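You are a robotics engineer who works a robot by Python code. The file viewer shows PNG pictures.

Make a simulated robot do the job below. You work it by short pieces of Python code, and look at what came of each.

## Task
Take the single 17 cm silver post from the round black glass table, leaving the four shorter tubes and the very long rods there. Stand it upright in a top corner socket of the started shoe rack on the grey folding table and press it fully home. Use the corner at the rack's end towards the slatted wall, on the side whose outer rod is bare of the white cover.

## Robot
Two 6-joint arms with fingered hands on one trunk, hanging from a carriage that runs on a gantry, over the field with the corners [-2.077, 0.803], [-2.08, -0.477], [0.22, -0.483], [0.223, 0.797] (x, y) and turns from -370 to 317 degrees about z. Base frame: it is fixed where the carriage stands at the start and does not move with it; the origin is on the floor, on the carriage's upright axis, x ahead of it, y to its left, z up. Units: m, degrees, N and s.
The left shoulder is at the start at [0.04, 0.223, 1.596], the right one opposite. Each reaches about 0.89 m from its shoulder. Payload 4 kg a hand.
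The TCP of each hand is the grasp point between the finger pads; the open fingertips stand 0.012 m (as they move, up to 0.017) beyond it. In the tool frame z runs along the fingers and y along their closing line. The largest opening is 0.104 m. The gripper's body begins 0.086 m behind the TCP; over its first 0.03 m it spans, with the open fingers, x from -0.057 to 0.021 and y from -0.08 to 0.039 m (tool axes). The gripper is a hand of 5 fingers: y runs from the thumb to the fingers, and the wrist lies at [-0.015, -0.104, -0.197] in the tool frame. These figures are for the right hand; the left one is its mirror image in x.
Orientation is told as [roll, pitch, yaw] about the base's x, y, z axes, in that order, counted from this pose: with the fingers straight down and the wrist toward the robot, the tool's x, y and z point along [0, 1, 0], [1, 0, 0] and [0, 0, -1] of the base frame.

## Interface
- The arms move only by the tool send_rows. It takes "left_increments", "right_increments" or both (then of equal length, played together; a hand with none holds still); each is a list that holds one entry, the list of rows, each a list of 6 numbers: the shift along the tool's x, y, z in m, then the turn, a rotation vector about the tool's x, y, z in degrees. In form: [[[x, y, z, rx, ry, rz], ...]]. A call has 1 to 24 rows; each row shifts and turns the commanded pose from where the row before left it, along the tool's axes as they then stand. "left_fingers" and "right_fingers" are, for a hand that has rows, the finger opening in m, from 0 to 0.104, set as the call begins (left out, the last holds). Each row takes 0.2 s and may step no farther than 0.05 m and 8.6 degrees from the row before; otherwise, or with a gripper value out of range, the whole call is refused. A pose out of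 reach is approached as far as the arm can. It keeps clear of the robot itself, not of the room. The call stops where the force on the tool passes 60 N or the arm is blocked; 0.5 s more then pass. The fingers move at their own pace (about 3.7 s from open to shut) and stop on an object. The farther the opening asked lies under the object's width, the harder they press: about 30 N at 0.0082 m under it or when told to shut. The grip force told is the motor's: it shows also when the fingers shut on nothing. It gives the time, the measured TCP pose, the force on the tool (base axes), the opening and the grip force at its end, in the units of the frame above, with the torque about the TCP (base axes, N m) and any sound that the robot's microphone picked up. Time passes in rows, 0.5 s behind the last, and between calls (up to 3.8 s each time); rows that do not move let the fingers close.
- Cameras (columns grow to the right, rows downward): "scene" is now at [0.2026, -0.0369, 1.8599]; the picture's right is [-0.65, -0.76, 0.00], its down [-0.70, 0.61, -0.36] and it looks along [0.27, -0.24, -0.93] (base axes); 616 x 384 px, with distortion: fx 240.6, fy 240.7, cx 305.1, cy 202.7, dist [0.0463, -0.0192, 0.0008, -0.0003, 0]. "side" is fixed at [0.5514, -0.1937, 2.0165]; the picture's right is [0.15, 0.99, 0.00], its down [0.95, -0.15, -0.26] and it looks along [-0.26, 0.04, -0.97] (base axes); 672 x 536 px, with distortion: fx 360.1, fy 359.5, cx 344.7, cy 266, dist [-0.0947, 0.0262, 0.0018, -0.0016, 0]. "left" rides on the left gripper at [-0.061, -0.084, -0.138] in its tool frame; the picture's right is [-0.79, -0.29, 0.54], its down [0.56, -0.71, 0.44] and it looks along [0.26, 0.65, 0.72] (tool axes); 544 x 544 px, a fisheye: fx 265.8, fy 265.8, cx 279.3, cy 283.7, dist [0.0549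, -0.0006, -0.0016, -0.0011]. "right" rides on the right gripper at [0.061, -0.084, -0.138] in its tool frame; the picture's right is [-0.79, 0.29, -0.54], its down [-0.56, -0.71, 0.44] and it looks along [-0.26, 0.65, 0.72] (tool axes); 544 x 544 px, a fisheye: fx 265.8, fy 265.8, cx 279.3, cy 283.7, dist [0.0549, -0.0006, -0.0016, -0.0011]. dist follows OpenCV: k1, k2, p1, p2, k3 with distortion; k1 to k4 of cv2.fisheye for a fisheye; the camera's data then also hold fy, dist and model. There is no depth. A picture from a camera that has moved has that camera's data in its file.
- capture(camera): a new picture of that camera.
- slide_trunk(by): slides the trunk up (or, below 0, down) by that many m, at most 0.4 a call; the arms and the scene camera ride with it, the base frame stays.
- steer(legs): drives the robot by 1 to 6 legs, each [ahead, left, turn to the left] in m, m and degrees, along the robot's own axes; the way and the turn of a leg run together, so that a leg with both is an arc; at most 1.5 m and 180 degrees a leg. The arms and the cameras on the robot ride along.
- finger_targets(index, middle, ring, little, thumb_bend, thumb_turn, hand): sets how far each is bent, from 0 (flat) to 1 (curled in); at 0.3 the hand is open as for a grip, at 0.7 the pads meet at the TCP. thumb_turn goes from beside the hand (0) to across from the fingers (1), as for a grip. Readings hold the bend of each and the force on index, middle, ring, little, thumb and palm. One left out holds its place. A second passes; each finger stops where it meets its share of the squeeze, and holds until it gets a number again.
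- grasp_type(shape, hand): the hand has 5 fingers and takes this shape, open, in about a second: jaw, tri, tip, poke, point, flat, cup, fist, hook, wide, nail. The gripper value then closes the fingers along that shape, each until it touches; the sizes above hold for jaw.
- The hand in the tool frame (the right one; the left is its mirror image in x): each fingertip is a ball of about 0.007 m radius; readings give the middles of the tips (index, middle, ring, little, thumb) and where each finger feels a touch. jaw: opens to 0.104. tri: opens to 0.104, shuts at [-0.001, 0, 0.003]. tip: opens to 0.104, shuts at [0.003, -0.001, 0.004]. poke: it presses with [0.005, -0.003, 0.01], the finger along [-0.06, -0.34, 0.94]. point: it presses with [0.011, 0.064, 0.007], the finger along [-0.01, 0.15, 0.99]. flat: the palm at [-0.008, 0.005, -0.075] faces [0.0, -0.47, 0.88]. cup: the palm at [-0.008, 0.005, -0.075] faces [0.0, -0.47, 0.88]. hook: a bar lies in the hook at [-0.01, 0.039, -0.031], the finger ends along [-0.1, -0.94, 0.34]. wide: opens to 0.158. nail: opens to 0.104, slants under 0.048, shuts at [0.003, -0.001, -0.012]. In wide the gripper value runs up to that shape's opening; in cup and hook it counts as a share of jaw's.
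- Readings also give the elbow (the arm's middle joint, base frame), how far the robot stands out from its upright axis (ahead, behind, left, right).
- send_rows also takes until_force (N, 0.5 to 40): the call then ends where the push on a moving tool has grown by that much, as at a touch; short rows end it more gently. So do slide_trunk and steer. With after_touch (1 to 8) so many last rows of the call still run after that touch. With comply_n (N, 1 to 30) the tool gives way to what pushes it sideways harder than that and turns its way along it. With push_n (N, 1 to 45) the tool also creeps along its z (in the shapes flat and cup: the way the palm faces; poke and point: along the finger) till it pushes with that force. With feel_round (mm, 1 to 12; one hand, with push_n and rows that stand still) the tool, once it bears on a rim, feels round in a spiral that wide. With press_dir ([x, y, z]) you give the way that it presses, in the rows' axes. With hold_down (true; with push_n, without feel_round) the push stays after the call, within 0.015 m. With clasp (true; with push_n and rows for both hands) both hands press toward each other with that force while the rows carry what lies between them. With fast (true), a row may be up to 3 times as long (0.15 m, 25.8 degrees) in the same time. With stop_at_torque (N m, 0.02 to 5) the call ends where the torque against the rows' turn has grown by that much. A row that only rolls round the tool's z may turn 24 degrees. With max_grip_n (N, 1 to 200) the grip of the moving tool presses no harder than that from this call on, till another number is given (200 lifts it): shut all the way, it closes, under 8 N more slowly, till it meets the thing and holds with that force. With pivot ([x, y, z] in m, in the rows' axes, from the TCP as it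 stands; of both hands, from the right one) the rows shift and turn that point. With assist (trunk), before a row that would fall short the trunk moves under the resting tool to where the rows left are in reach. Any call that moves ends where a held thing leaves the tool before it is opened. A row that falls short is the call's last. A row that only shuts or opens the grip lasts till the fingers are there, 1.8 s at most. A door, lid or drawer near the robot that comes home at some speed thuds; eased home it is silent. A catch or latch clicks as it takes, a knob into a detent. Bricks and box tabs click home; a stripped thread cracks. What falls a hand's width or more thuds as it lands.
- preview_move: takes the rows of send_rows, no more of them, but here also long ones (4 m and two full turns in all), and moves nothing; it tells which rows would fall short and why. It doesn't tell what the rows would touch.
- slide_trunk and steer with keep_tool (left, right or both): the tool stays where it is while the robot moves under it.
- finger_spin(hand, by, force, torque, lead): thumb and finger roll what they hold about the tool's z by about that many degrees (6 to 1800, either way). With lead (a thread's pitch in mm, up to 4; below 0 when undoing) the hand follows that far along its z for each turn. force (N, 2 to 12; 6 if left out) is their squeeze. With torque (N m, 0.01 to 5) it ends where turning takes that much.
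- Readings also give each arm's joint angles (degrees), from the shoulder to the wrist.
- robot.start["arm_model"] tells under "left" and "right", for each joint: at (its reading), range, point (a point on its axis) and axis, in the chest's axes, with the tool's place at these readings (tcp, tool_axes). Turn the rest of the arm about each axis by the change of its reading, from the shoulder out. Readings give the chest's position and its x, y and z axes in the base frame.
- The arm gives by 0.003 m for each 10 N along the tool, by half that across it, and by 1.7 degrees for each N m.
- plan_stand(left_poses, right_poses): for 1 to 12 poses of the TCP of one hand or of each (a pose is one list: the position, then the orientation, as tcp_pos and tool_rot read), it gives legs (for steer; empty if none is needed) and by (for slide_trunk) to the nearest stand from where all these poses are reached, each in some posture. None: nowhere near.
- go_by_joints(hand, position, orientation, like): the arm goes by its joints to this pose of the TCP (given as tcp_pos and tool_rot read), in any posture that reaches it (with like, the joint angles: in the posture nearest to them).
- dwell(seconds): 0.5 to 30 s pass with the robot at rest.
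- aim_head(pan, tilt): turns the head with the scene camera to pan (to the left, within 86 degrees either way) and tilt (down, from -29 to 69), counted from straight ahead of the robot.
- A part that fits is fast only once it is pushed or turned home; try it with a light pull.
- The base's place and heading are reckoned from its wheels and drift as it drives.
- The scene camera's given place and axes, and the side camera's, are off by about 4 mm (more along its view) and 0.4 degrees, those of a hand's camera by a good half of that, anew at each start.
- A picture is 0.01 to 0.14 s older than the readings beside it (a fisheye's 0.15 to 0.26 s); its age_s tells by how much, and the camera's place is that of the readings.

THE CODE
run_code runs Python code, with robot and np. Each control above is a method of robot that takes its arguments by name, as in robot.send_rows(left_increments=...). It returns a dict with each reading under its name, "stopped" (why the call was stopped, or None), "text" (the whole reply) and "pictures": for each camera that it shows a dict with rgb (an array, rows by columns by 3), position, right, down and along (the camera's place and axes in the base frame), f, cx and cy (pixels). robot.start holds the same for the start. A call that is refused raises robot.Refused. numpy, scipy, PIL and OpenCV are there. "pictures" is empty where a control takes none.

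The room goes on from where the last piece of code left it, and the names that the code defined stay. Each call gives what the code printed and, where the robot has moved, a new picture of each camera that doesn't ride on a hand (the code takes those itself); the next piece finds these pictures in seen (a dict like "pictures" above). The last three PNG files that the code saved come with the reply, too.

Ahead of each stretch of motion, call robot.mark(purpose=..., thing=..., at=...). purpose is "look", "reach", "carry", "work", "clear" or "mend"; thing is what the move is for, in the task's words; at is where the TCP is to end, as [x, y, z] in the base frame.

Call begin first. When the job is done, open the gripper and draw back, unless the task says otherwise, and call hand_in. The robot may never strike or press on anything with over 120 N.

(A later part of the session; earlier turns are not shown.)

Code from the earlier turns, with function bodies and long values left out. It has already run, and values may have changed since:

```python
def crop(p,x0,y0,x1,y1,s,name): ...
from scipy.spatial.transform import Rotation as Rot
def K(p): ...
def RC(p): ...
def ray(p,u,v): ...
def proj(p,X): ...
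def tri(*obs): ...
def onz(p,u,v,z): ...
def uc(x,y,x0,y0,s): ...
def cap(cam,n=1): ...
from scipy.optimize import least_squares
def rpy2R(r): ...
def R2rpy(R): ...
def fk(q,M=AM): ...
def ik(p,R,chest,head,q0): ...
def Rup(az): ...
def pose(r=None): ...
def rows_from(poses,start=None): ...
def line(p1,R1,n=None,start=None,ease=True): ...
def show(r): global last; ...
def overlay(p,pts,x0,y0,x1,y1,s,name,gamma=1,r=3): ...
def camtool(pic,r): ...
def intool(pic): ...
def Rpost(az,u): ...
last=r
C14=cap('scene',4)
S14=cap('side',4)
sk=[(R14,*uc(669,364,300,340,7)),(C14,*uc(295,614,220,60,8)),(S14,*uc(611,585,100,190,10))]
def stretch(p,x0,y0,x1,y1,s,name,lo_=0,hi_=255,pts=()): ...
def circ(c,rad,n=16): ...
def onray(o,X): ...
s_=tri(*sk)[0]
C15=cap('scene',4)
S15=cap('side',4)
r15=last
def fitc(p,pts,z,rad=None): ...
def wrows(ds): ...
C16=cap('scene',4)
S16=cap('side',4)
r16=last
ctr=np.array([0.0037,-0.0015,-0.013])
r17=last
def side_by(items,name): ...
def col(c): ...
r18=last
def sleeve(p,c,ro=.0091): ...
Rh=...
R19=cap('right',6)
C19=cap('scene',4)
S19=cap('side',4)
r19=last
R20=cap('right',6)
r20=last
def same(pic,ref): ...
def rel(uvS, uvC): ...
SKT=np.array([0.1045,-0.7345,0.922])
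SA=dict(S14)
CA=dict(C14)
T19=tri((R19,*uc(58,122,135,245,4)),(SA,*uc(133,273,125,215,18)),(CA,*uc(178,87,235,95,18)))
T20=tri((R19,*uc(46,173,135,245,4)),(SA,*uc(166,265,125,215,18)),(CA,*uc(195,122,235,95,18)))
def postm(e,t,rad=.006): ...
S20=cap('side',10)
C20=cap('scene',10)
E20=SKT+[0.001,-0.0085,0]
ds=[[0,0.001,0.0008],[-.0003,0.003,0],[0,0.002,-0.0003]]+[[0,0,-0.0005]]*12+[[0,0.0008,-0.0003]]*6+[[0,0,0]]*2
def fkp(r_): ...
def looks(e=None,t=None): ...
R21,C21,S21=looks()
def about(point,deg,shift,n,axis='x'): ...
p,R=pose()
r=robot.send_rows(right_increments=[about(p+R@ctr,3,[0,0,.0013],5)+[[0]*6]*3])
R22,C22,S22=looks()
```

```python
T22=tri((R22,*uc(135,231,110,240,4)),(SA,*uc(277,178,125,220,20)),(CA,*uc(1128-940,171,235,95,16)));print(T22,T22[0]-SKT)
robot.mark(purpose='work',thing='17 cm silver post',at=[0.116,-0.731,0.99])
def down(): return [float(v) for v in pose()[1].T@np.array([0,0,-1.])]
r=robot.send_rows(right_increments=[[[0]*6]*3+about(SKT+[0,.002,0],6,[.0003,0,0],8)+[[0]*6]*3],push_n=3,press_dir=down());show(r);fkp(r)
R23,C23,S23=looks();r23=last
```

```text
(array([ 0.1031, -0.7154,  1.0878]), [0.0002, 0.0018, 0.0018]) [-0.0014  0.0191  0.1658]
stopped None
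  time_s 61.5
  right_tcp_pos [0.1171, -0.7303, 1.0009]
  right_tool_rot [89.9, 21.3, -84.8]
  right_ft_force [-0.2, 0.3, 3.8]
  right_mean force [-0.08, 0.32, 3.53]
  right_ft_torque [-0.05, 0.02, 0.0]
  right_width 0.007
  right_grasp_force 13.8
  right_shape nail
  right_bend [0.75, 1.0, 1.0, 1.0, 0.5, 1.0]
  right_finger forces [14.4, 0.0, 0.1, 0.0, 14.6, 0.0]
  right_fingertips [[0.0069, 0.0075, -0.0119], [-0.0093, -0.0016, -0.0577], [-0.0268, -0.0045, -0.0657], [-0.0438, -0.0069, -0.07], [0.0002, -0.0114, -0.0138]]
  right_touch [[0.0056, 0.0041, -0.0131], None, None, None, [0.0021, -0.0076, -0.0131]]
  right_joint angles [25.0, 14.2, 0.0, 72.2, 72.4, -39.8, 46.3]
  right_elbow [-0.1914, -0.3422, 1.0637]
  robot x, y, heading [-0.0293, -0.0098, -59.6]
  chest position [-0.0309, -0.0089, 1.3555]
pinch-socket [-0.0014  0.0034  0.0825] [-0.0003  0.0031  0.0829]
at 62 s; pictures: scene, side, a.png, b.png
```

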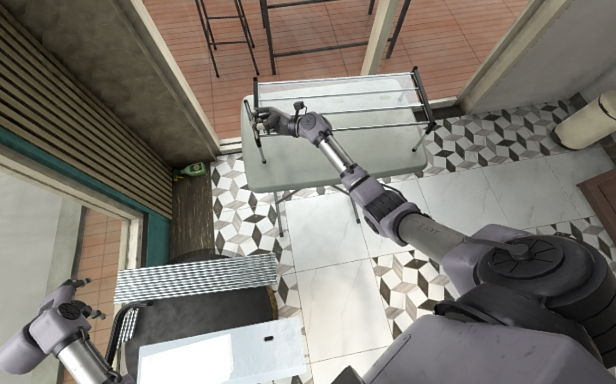

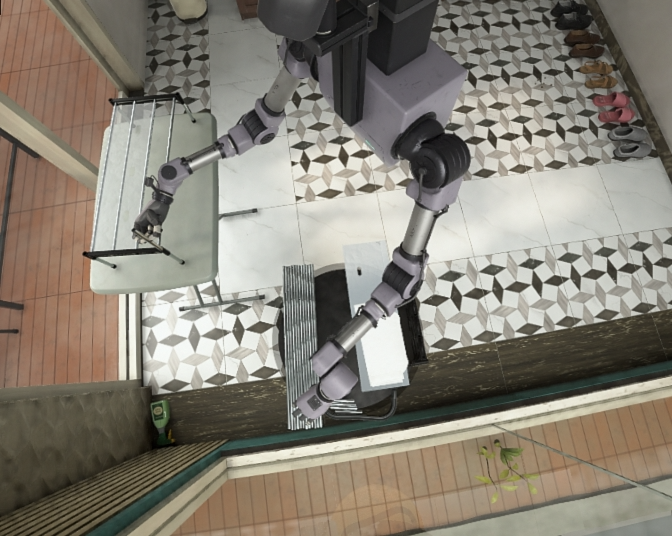

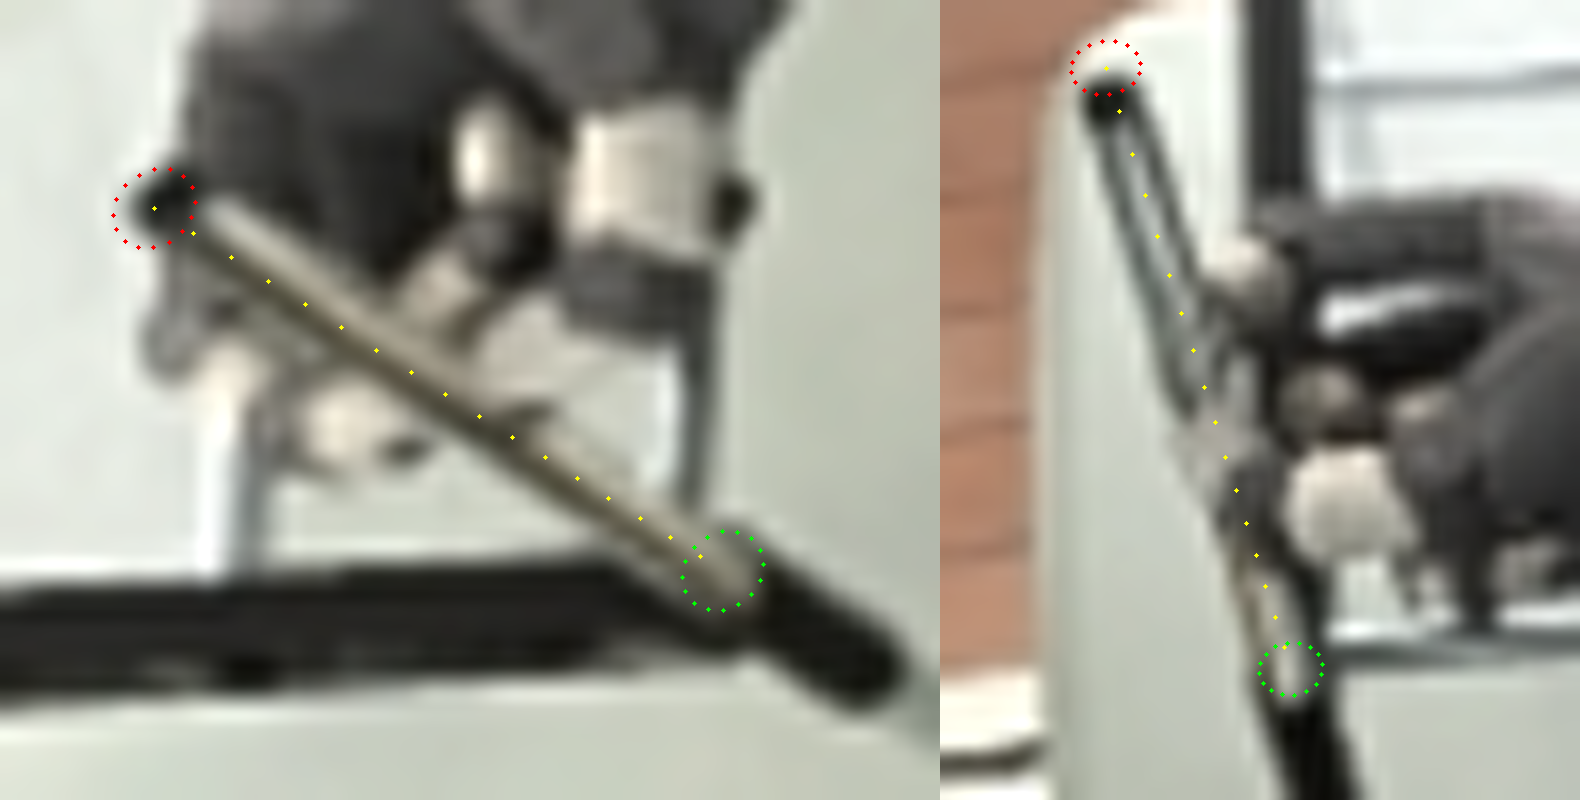

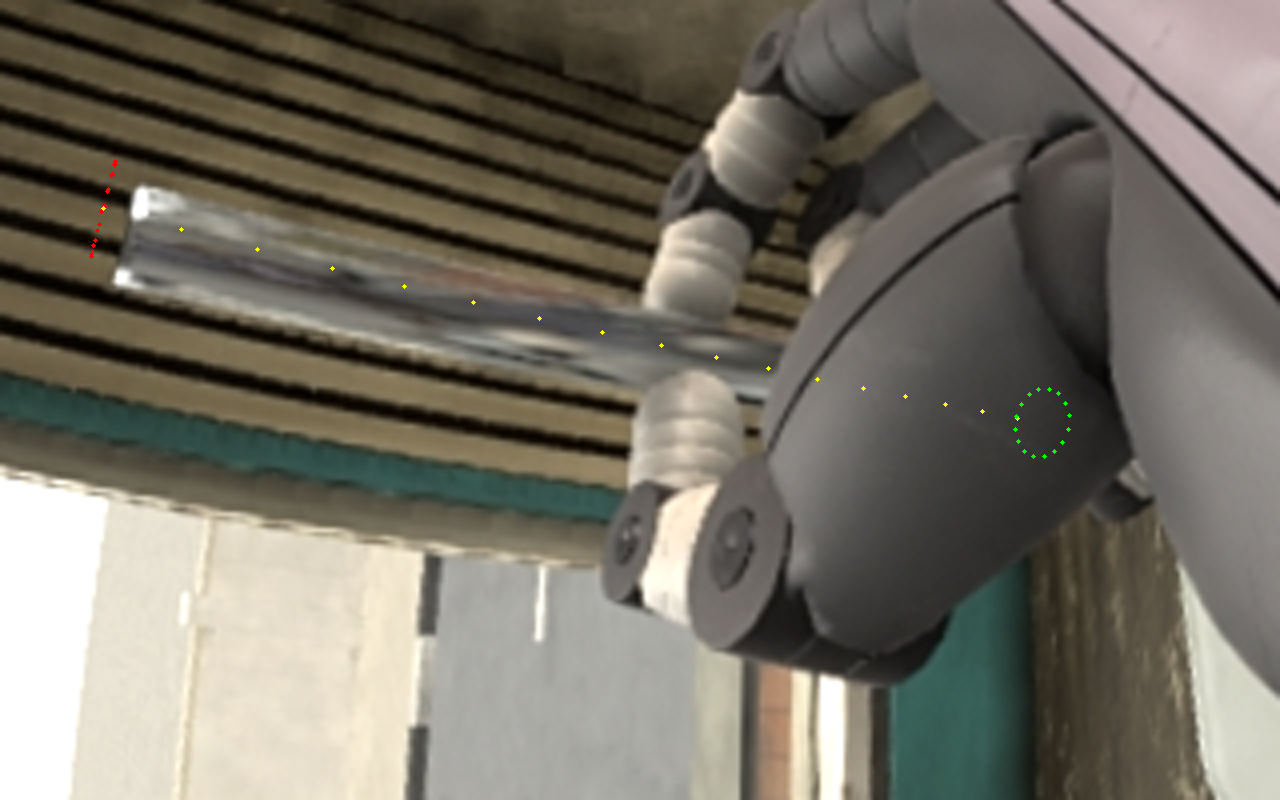

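```python
def top(Rn,a,b_,c_):
    T=tri((Rn,*uc(*a,110,240,4)),(SA,*uc(*b_,125,220,20)),(CA,*uc(c_[0]-940,c_[1],235,95,16)));print('top-socket',T[0]-SKT,T[1]);return T[0]
T23=top(R23,(124,236),(166,206),(1108,103))
r=robot.send_rows(right_increments=[wrows([[-.0002,-.0004,0]]*3)+[[0]*6]*7],push_n=9,press_dir=down());show(r);fkp(r)
R24,C24,S24=looks();r24=last
```

```text
top-socket [0.0001 0.0023 0.1644] [0.0004, 0.0023, 0.0019]
stopped None
  time_s 63.7
  right_tcp_pos [0.1154, -0.7324, 0.9985]
  right_tool_rot [90.0, 21.1, -84.7]
  right_ft_force [0.4, 1.1, 8.3]
  right_mean force [0.21, 0.1, 7.07]
  right_ft_torque [-0.05, 0.12, 0.01]
  right_width 0.0071
  right_grasp_force 14.2
  right_shape nail
  right_bend [0.75, 1.0, 1.0, 1.0, 0.5, 1.0]
  right_finger forces [14.3, 0.0, 0.0, 0.0, 14.7, 0.0]
  right_fingertips [[0.0069, 0.0075, -0.0119], [-0.0093, -0.0016, -0.0577], [-0.0268, -0.0045, -0.0657], [-0.0438, -0.0069, -0.07], [0.0012, -0.0134, -0.0134]]
  right_touch [[0.0051, 0.0044, -0.0113], None, None, None, [0.0041, -0.0084, -0.0133]]
  right_joint angles [25.4, 14.3, 0.0, 70.9, 73.6, -39.6, 44.7]
  right_elbow [-0.1914, -0.3454, 1.0683]
  robot x, y, heading [-0.0293, -0.0097, -59.6]
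  chest position [-0.0309, -0.0092, 1.3555]
pinch-socket [-0.002   0.0017  0.0785] [-0.0021  0.001   0.0805]
at 64 s; pictures: scene, side, a.png, b.png
```

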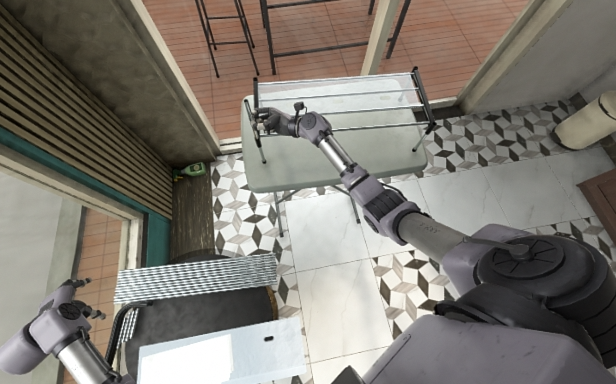

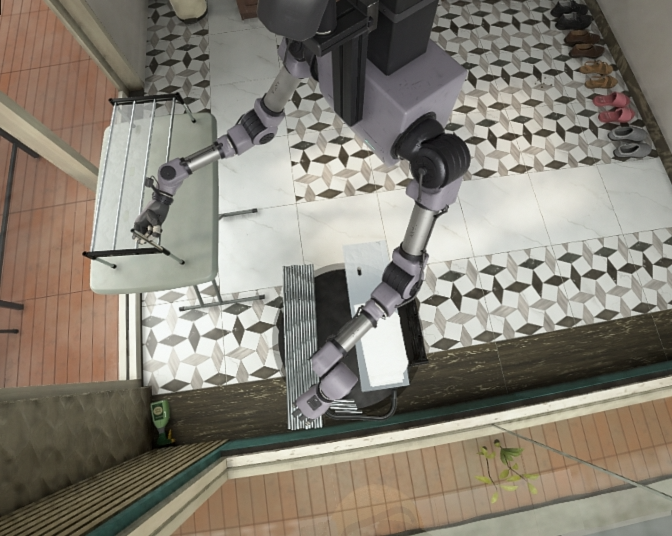

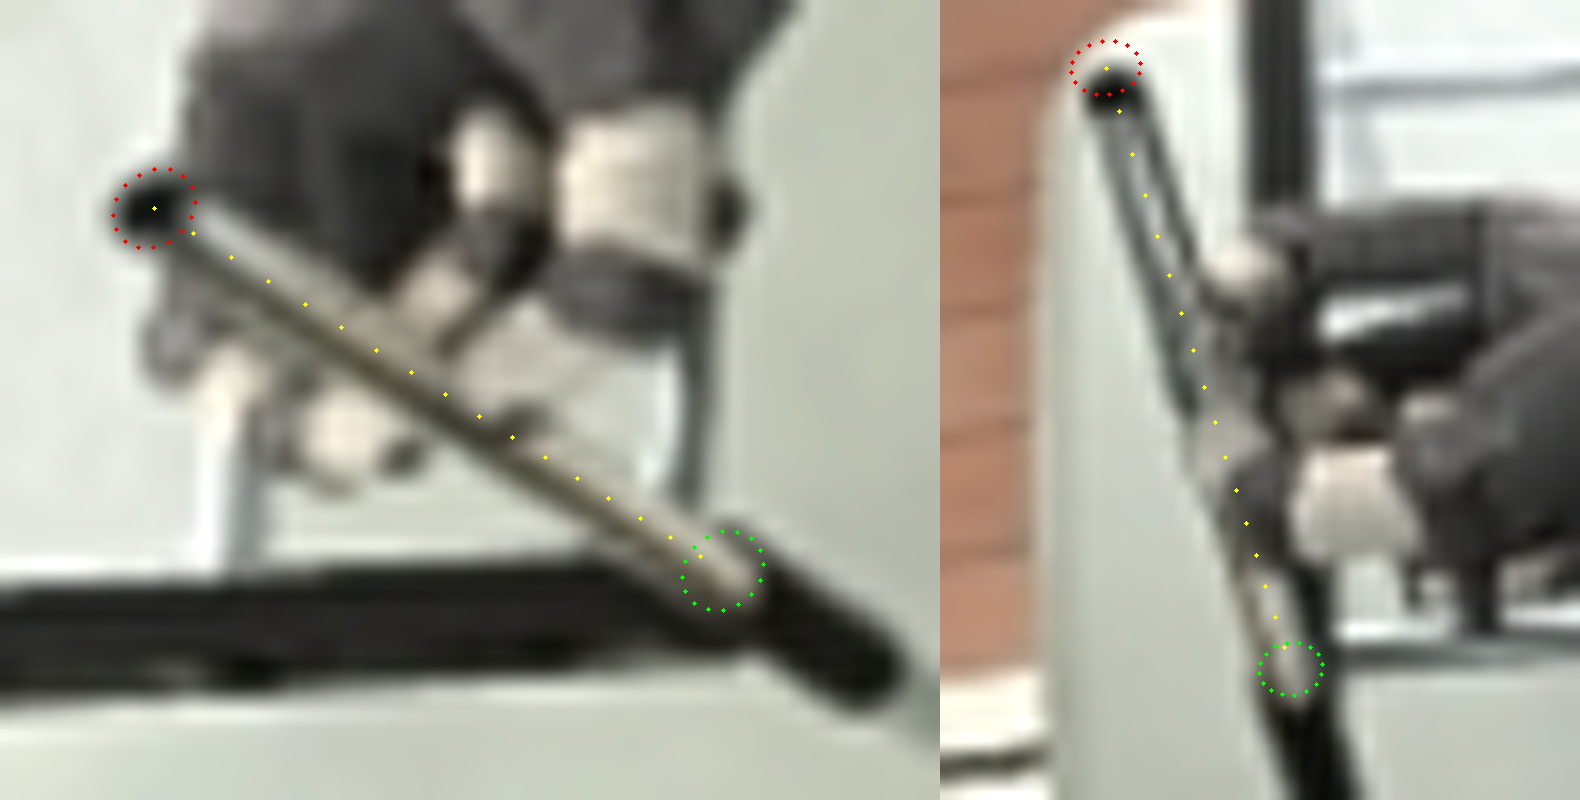

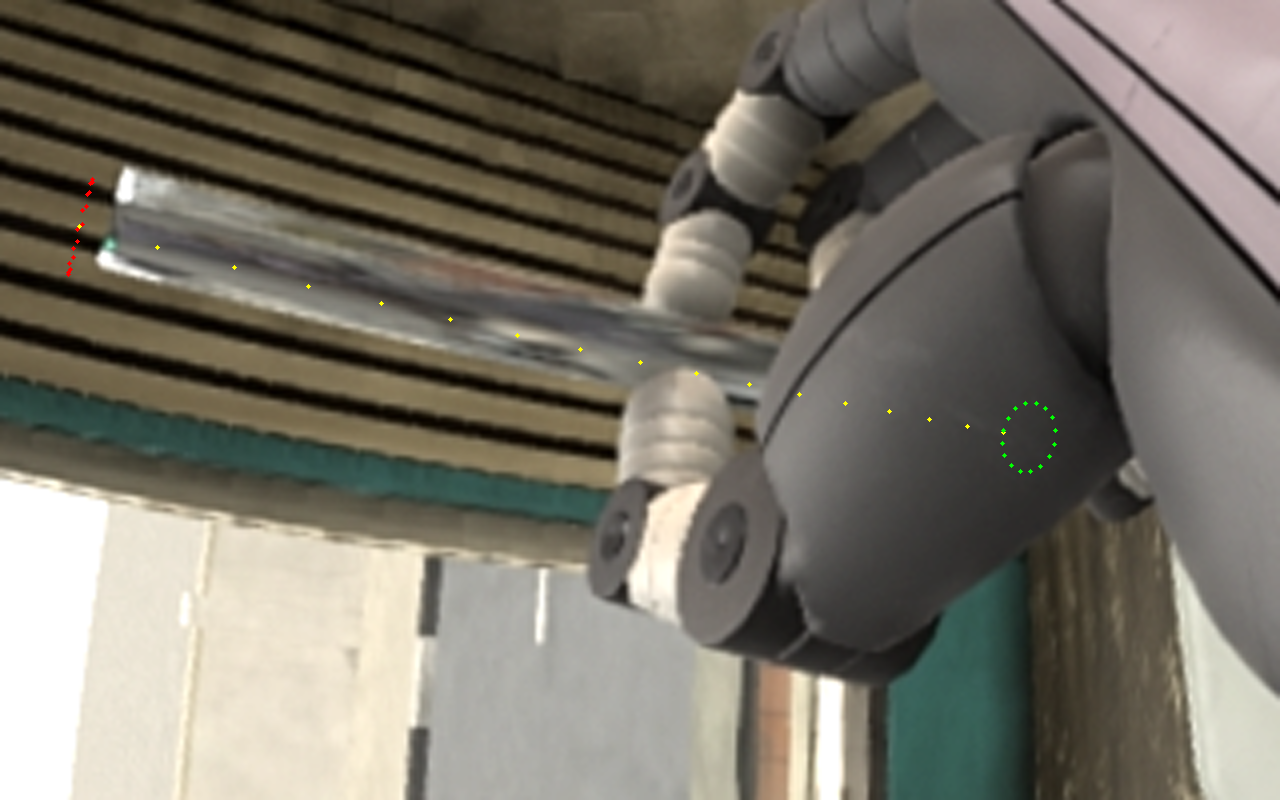

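```python
T24=top(R24,(108,217),(155,211),(1111,94))
from scipy import ndimage as ndi
def shift(p0,p1,x0,y0,x1,y1):
    a=p0['rgb'].astype(float).mean(2);b=p1['rgb'].astype(float).mean(2);yy,xx=np.mgrid[y0:y1,x0:x1]
    a=ndi.gaussian_filter(a,.7);b=ndi.gaussian_filter(b,.7)
    f=lambda s:(ndi.map_coordinates(b[y0-8:y1+8,x0-8:x1+8],[yy-y0+8+s[1],xx-x0+8+s[0]],order=3)*s[2]-a[y0:y1,x0:x1]).ravel()
    return least_squares(f,[0.01,0.01,1.]).x[:2].round(2)
for n,Sn,Cn in (('16',S16,C16),('19',S19,C19),('20',S20,C20),('21',S21,C21),('22',S22,C22),('23',S23,C23),('24',S24,C24)):
    print(n,'side sleeve',shift(S15,Sn,165,249,173,258),'foot',shift(S15,Sn,178,257,188,267),'farcorner',shift(S15,Sn,80,248,90,259),'| scene sleeve',shift(C15,Cn,254,143,264,150),'foot',shift(C15,Cn,259,157,269,166),'ref',shift(C15,Cn,220,170,240,200))
S24=cap('side',12);C24=cap('scene',12)
side_by([(S14,150,238,172,258,25,0,230),(S22,150,238,172,258,25,0,230),(S24,150,238,172,258,25,0,230)],'a.png')
side_by([(C14,248,124,266,148,28,0,230),(C22,248,124,266,148,28,0,230),(C24,248,124,266,148,28,0,230)],'b.png')
L24=cap('left',3);crop(L24,0,0,544,544,2,'c.png');print(proj(L24,SKT))
```

```text
top-socket [-0.0005 -0.001   0.1636] [0.0012, 0.0011, 0.0023]
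16 side sleeve [-0.02 -0.01] foot [-0.01 -0.01] farcorner [-0.01 -0.  ] | scene sleeve [-0.02 -0.  ] foot [-0.02 -0.  ] ref [-0.02  0.02]
19 side sleeve [-0.05 -0.01] foot [-0.02 -0.01] farcorner [0.01 0.01] | scene sleeve [-0.02  0.  ] foot [-0.01  0.  ] ref [-0.02  0.02]
20 side sleeve [-0.06  0.01] foot [-0.06  0.02] farcorner [-0.01  0.02] | scene sleeve [-0.04 -0.03] foot [-0.03 -0.03] ref [-0.02  0.02]
21 side sleeve [-0.04 -0.07] foot [-0.07 -0.  ] farcorner [ 0.05 -0.12] | scene sleeve [0.11 0.17] foot [0.08 0.16] ref [0.01 0.13]
22 side sleeve [-0.04 -0.15] foot [-0.04 -0.07] farcorner [ 0.04 -0.16] | scene sleeve [0.08 0.05] foot [0.09 0.02] ref [-0.01  0.03]
23 side sleeve [-0.13  0.04] foot [-0.13  0.06] farcorner [-0.11 -0.07] | scene sleeve [0.07 0.05] foot [0.07 0.  ] ref [0.02 0.11]
24 side sleeve [-0.17  0.04] foot [-0.22  0.09] farcorner [-0.22 -0.12] | scene sleeve [0.14 0.07] foot [0.14 0.08] ref [0.06 0.22]
[[600.1309 -14.9677]]
at 64 s; pictures: a.png, b.png, c.png
```

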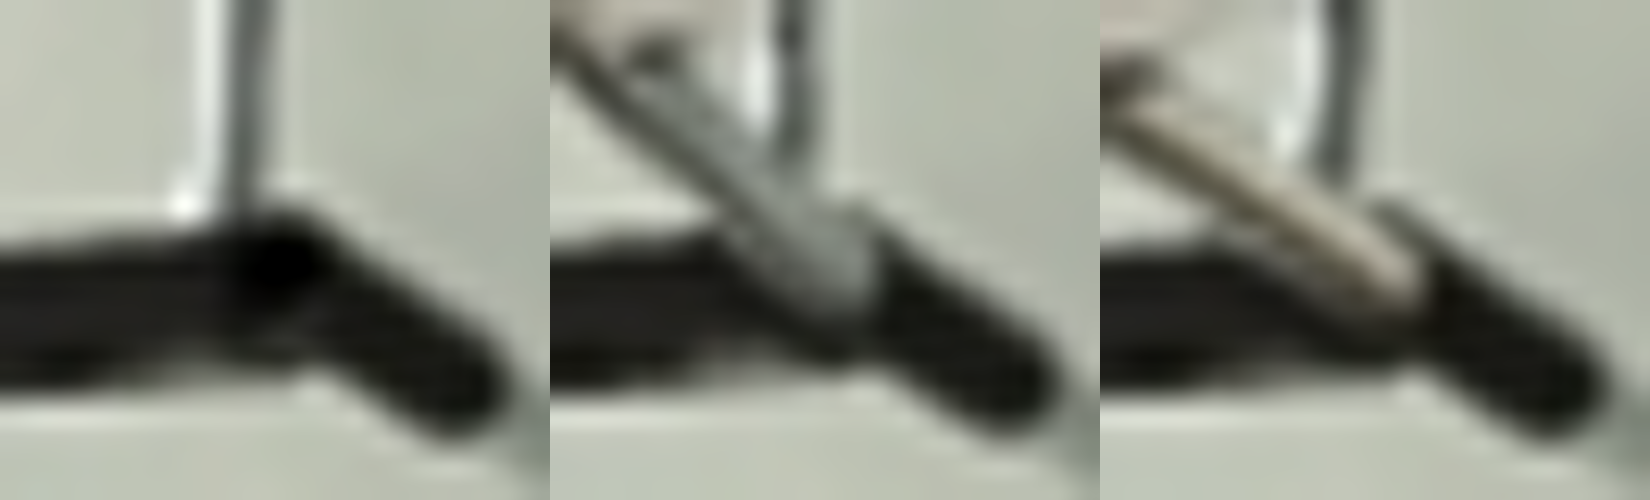

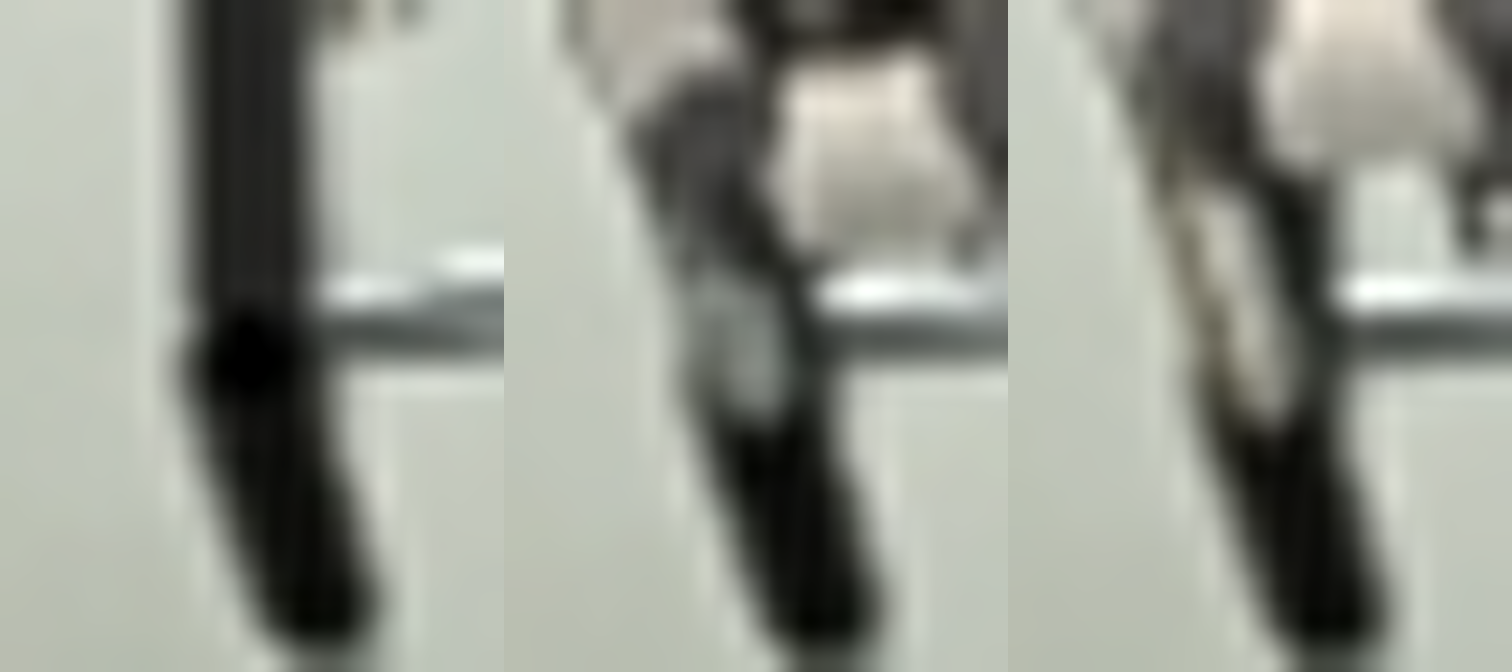

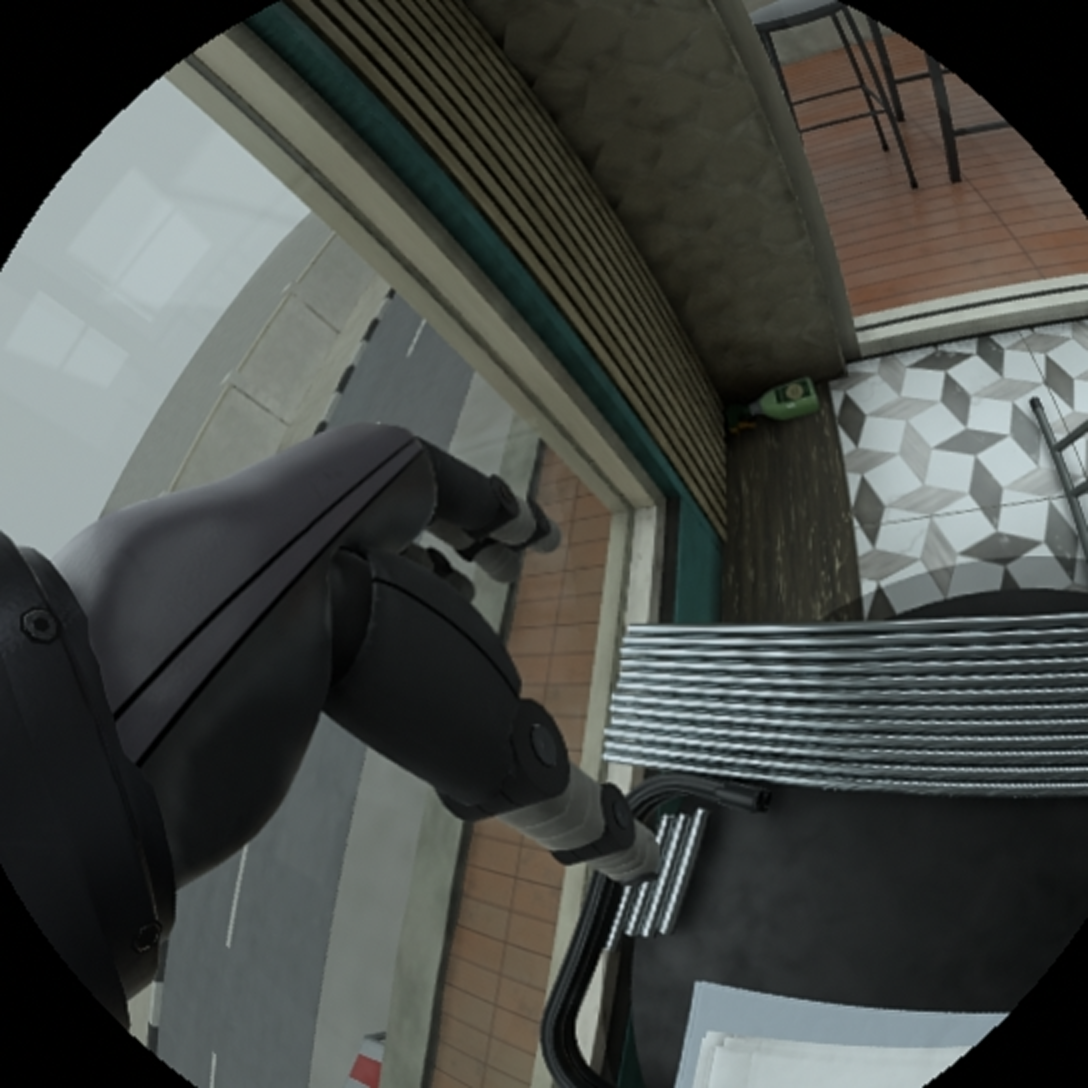

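```python
r=robot.send_rows(right_increments=[[[0]*6]*3],max_grip_n=28);last=r
print(r['stopped'],r['right_grasp_force'],r['right_finger forces'],r['right_width'],r.get('right_touch'),r['right_mean force'])
if not r['stopped'] and r['right_finger forces'][0]>18:
    r=robot.send_rows(right_increments=[[[0]*6]*8],push_n=17,press_dir=down())
show(r);fkp(r)
R25,C25,S25=looks();r25=last
```

```text
None 28.4 [24.7, 0.0, 0.1, 0.1, 25.2, 0.0] 0.0069 [[0.0046, 0.0037, -0.0136], None, None, None, [0.0025, -0.008, -0.0128]] [0.23, -0.05, 7.83]
stopped None
  time_s 66.7
  right_tcp_pos [0.1183, -0.7349, 0.9865]
  right_tool_rot [90.1, 21.0, -84.8]
  right_ft_force [0.8, 0.1, 12.7]
  right_mean force [0.36, 0.69, 11.08]
  right_ft_torque [-0.05, 0.17, -0.01]
  right_width 0.0069
  right_grasp_force 27.4
  right_shape nail
  right_bend [0.75, 1.0, 1.0, 1.0, 0.5, 1.0]
  right_finger forces [25.6, 0.0, 0.0, 0.0, 26.5, 0.1]
  right_fingertips [[0.0071, 0.0074, -0.0119], [-0.0093, -0.0016, -0.0577], [-0.0268, -0.0045, -0.0657], [-0.0438, -0.0069, -0.07], [0.0005, -0.0116, -0.0141]]
  right_touch [[0.005, 0.0042, -0.0136], None, None, None, [0.002, -0.0088, -0.0133]]
  right_joint angles [26.0, 14.2, 0.0, 68.2, 76.2, -39.1, 41.3]
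  right_elbow [-0.1899, -0.3466, 1.0656]
  robot x, y, heading [-0.0293, -0.0098, -59.6]
  chest position [-0.0308, -0.0094, 1.3573]
pinch-socket [-0.0011  0.0011  0.0698] [ 0.0008 -0.0015  0.0685]
at 67 s; pictures: scene, side, a.png, b.png
```

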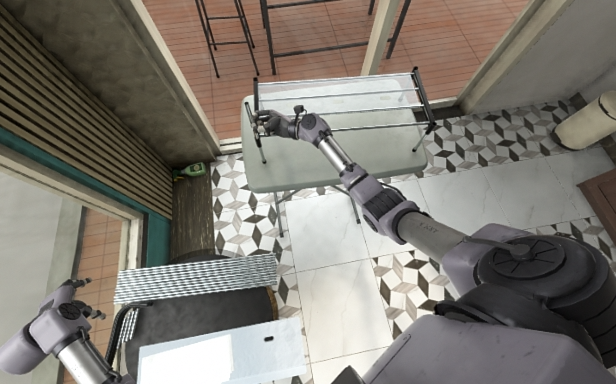

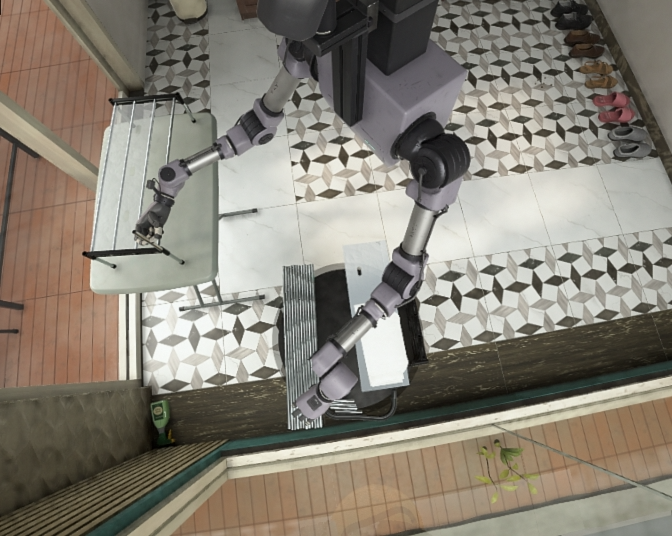

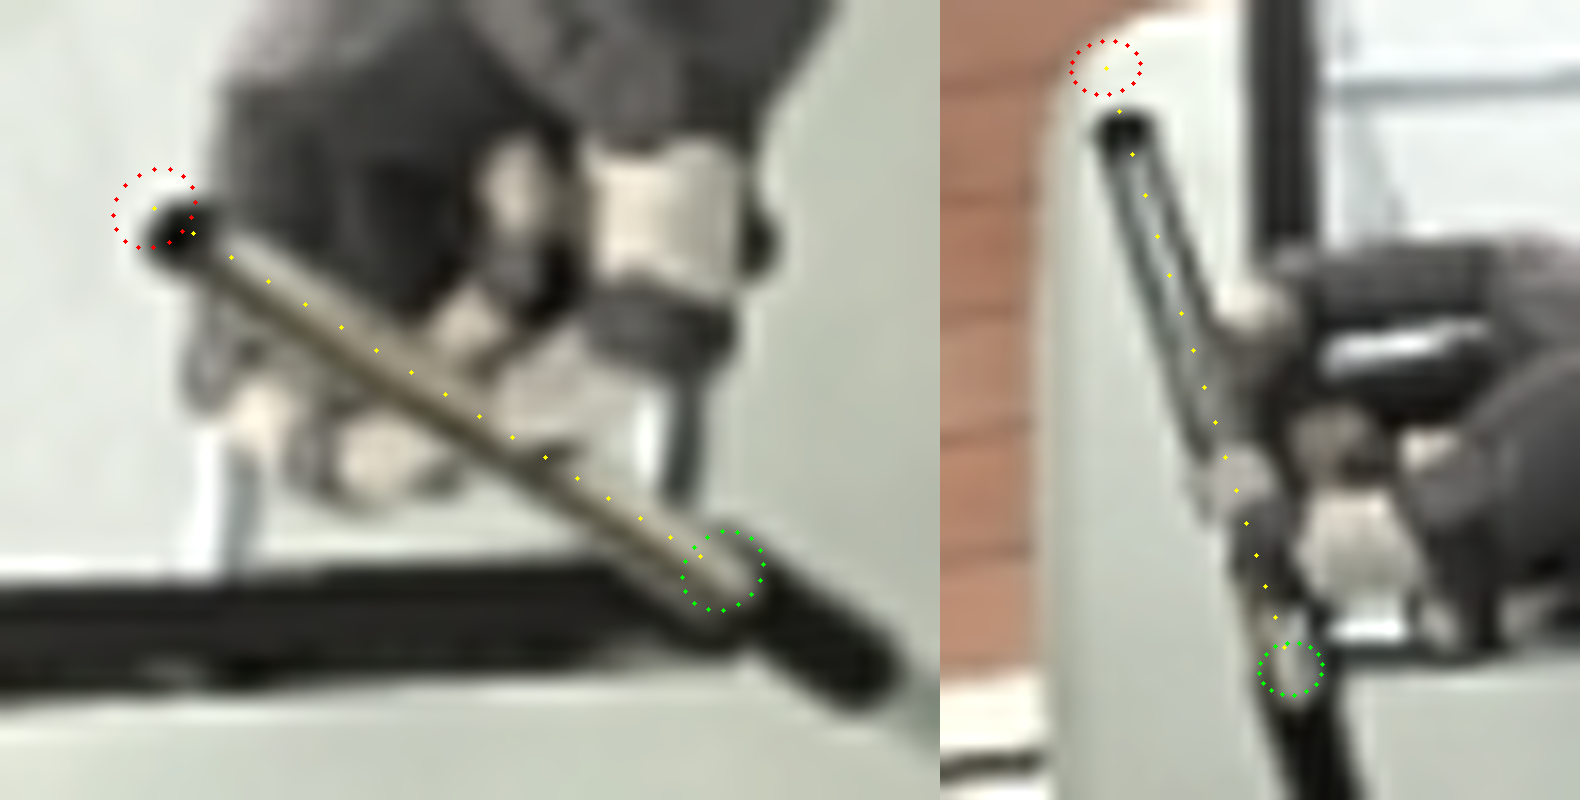

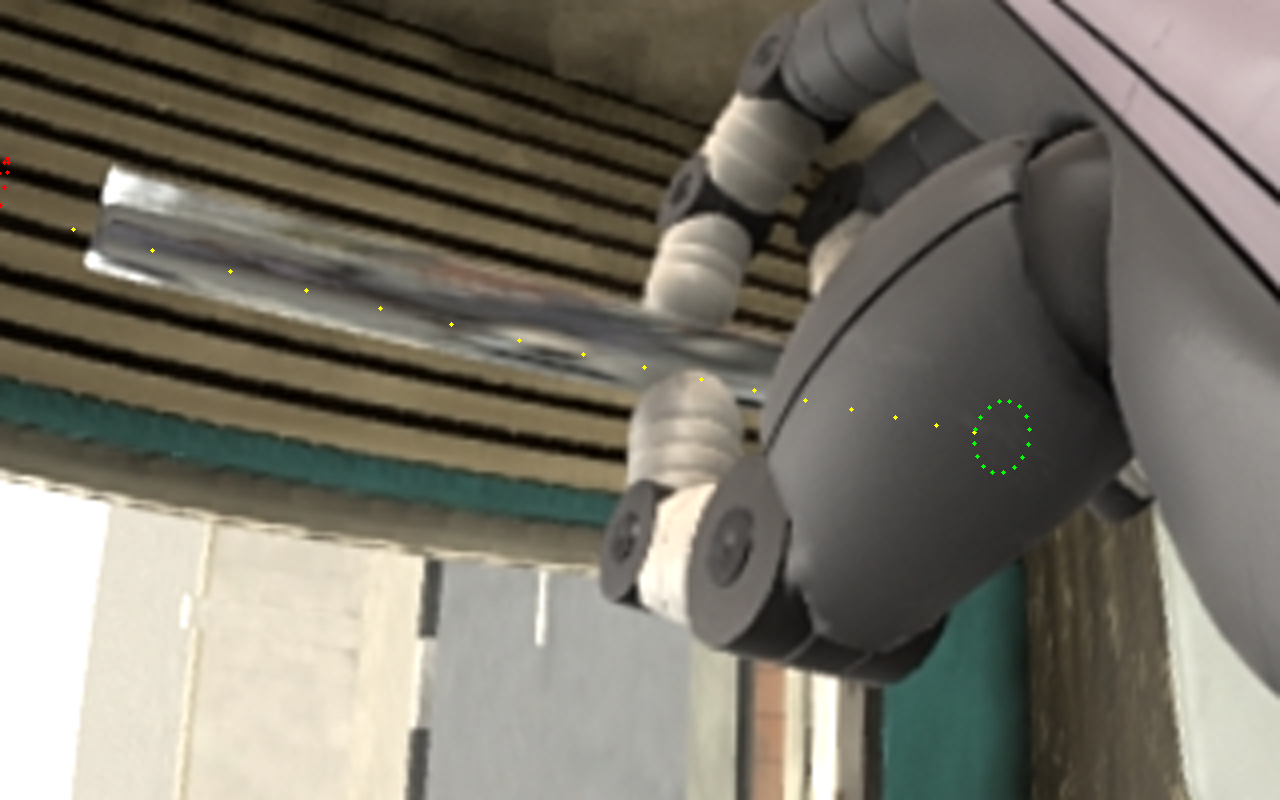

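```python
T25=top(R25,(96,217),(182,236),(1124,130))
r=robot.send_rows(right_increments=[wrows([[-.0001,.00015,0]]*5)+[[0]*6]*8],push_n=22,press_dir=down())
show(r);fkp(r);print([l for l in r['text'].split('\n') if not l.startswith(('left','right'))])
R26,C26,S26=looks(t=SKT+[0,-.0015,.148]);r26=last
```

```text
top-socket [-0.0004 -0.0016  0.1546] [0.0008, 0.0015, 0.0022]
stopped None
  time_s 69.5
  right_tcp_pos [0.1178, -0.7345, 0.9665]
  right_tool_rot [89.4, 21.0, -85.3]
  right_ft_force [0.4, 2.9, 22.1]
  right_mean force [-0.66, 1.84, 17.42]
  right_ft_torque [0.03, 0.77, -0.12]
  right_width 0.0067
  right_grasp_force 28.8
  right_shape nail
  right_bend [0.75, 1.0, 1.0, 1.0, 0.5, 1.0]
  right_finger forces [26.4, 0.1, 0.0, 9.3, 27.0, 0.0]
  right_fingertips [[0.0071, 0.0074, -0.0119], [-0.0093, -0.0016, -0.0577], [-0.0268, -0.0045, -0.0657], [-0.0438, -0.0069, -0.07], [-0.0015, -0.0116, -0.014]]
  right_touch [[0.0063, 0.0036, -0.0116], None, None, [-0.0555, 0.0215, -0.0803], [0.0009, -0.0081, -0.0141]]
  right_joint angles [27.0, 13.9, 0.0, 63.8, 79.2, -38.2, 36.2]
  right_elbow [-0.1854, -0.3501, 1.0745]
  robot x, y, heading [-0.0293, -0.0097, -59.6]
  chest position [-0.0307, -0.0098, 1.3573]
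pinch-socket [-0.0005 -0.0001  0.0511] [ 0.0004 -0.001   0.0486]
['time_s: 69.5', 'trunk travel left (down, up): [-0.529, 0.271]', 'robot x, y, heading: [-0.0293, -0.0097, -59.6]', 'stands out: [0.739, 0.094, 0.487, 0.428]', 'chest position: [-0.0307, -0.0098, 1.3573]', 'chest axes: [[0.5013, -0.8653, 0.0013], [0.8653, 0.5013, -0.0004], [-0.0003, 0.0014, 1.0]]', 'head pan, tilt: [-40.9, 68.8]']
at 70 s; pictures: scene, side, a.png, b.png
```

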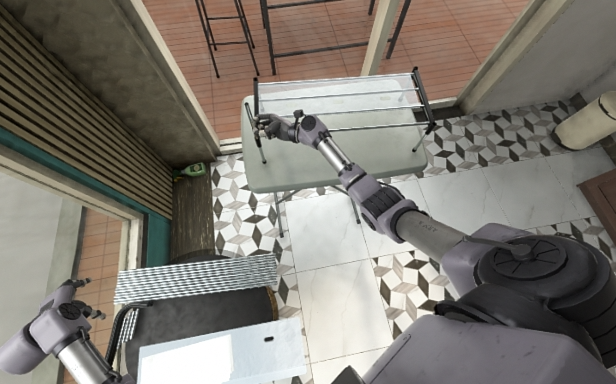

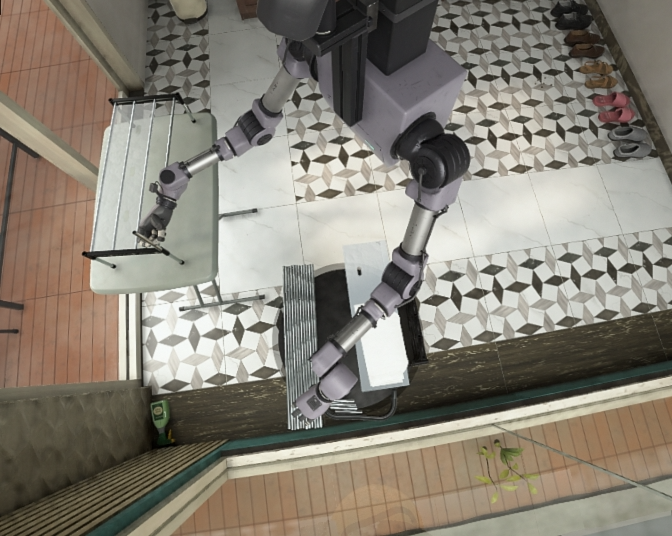

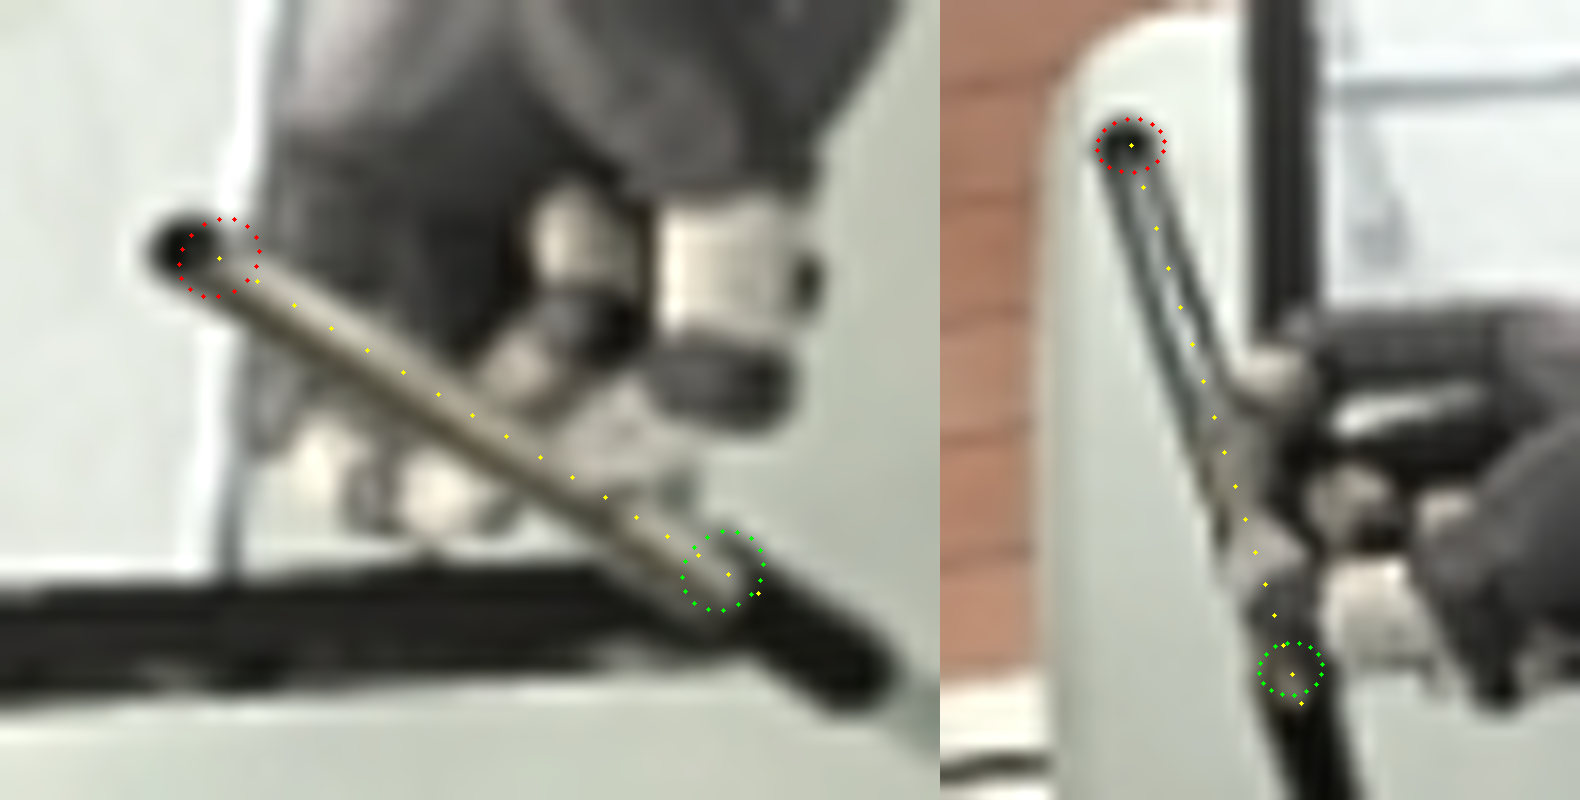

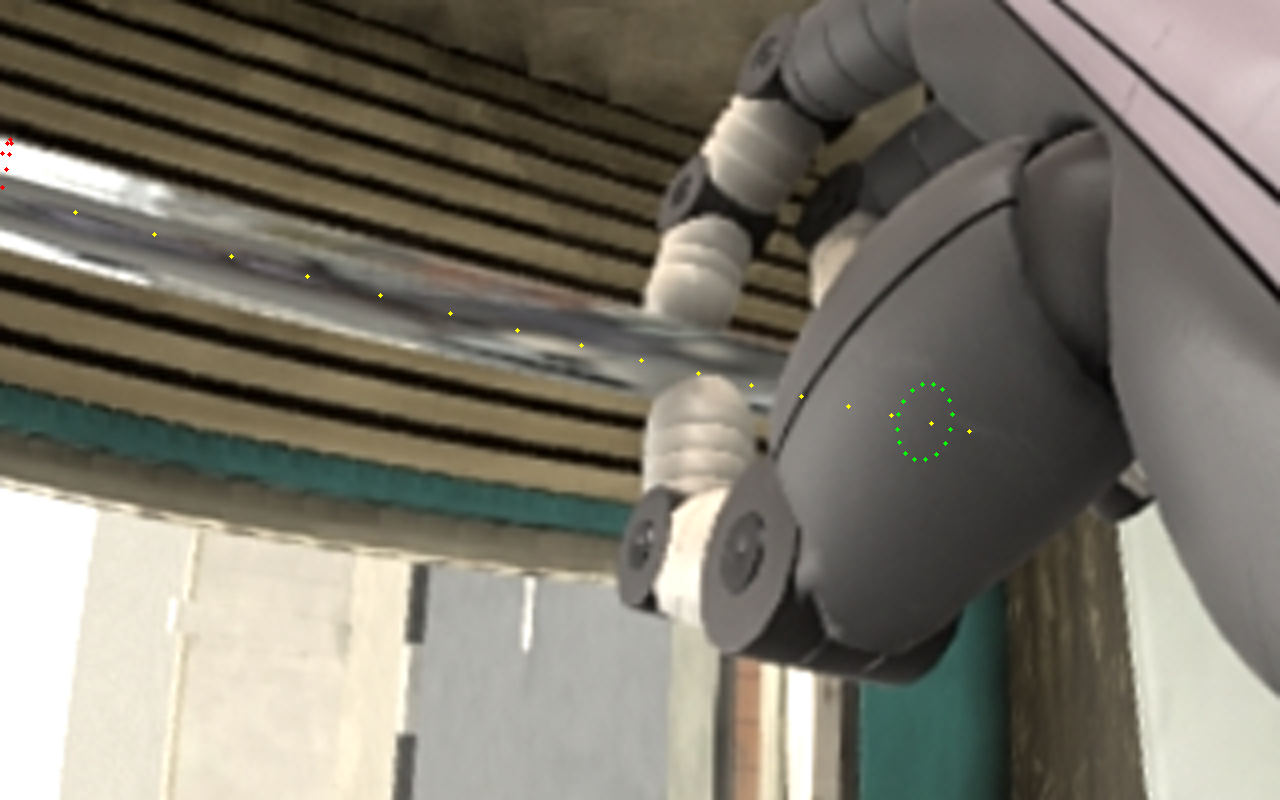

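```python
crop(R26,70,250,150,320,10,'a.png')
T26=tri((SA,*uc(187,251,125,220,20)),(CA,*uc(1127-940,145,235,95,16)));print(T26[0]-SKT,T26[1])
print(tri((SA,*uc(182,236,125,220,20)),(CA,*uc(1124-940,130,235,95,16)))[0]-SKT)
for n,Sn,Cn in (('25',S25,C25),('26',S26,C26)):
    print(n,'side sleeve',shift(S15,Sn,165,249,173,258),'foot',shift(S15,Sn,178,257,188,267),'farcorner',shift(S15,Sn,80,248,90,259),'other end',shift(S15,Sn,188,115,200,127),'| scene foot',shift(C15,Cn,259,157,269,166),'ref',shift(C15,Cn,220,170,240,200))
palm=np.array([-0.008,0.005,-0.075]);pn=np.array([0,-0.47,0.88]);pn/=np.linalg.norm(pn)
TOP=SKT+[0.0005,-0.003,0.151]
for yw in (-30,-45,-60):
    Rp=rpy2R([0,-28.1,yw]);q=last['right_joint angles']
    for h in (.03,-.01):
        q,e,pts=ik(TOP+[0,0,h]-Rp@palm,Rp,np.array(last['chest position']),-59.9,[20,10,0,90,40,-40,-30]);print(yw,Rp@pn,q.round(0),round(e,4),pts[3].round(2),pts[5].round(2))
```

```text
[-0.0002 -0.0041  0.1482] [0.0021, 0.0021]
[-0.0005 -0.0023  0.1531]
25 side sleeve [-0.38  0.04] foot [-0.39  0.07] farcorner [-0.38 -0.21] other end [-0.06 -0.07] | scene foot [0.2  0.12] ref [0.12 0.33]
26 side sleeve [-0.63  0.21] foot [-0.57  0.14] farcorner [-0.62 -0.15] other end [-0.09  0.08] | scene foot [0.23 0.18] ref [0.2  0.48]
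-30 [-0.0001  0.0001 -1.    ] [ 35.   7.   0.  79.  41. -57. -35.] 0.0 [-0.13 -0.37  1.09] [-0.03 -0.67  1.16]
-30 [-0.0001  0.0001 -1.    ] [ 34.   7.   0.  74.  43. -53. -39.] 0.0 [-0.13 -0.36  1.09] [-0.03 -0.67  1.12]
-45 [-0.0001  0.0001 -1.    ] [ 32.   2.   0.  82.  19. -51. -18.] 0.0 [-0.11 -0.34  1.08] [-0.01 -0.63  1.16]
-45 [-0.0001  0.0001 -1.    ] [ 31.   2.   0.  77.  21. -45. -21.] 0.0 [-0.11 -0.33  1.08] [-0.01 -0.63  1.12]
-60 [-0.0001  0.0001 -1.    ] [ 31.  -4.   0.  79.  -5. -45.   1.] 0.0 [-0.08 -0.32  1.08] [ 0.02 -0.61  1.16]
-60 [-0.0001  0.0001 -1.    ] [ 30.  -4.   0.  74.  -5. -39.   2.] 0.0 [-0.09 -0.31  1.07] [ 0.02 -0.61  1.12]
at 70 s; pictures: a.png
```

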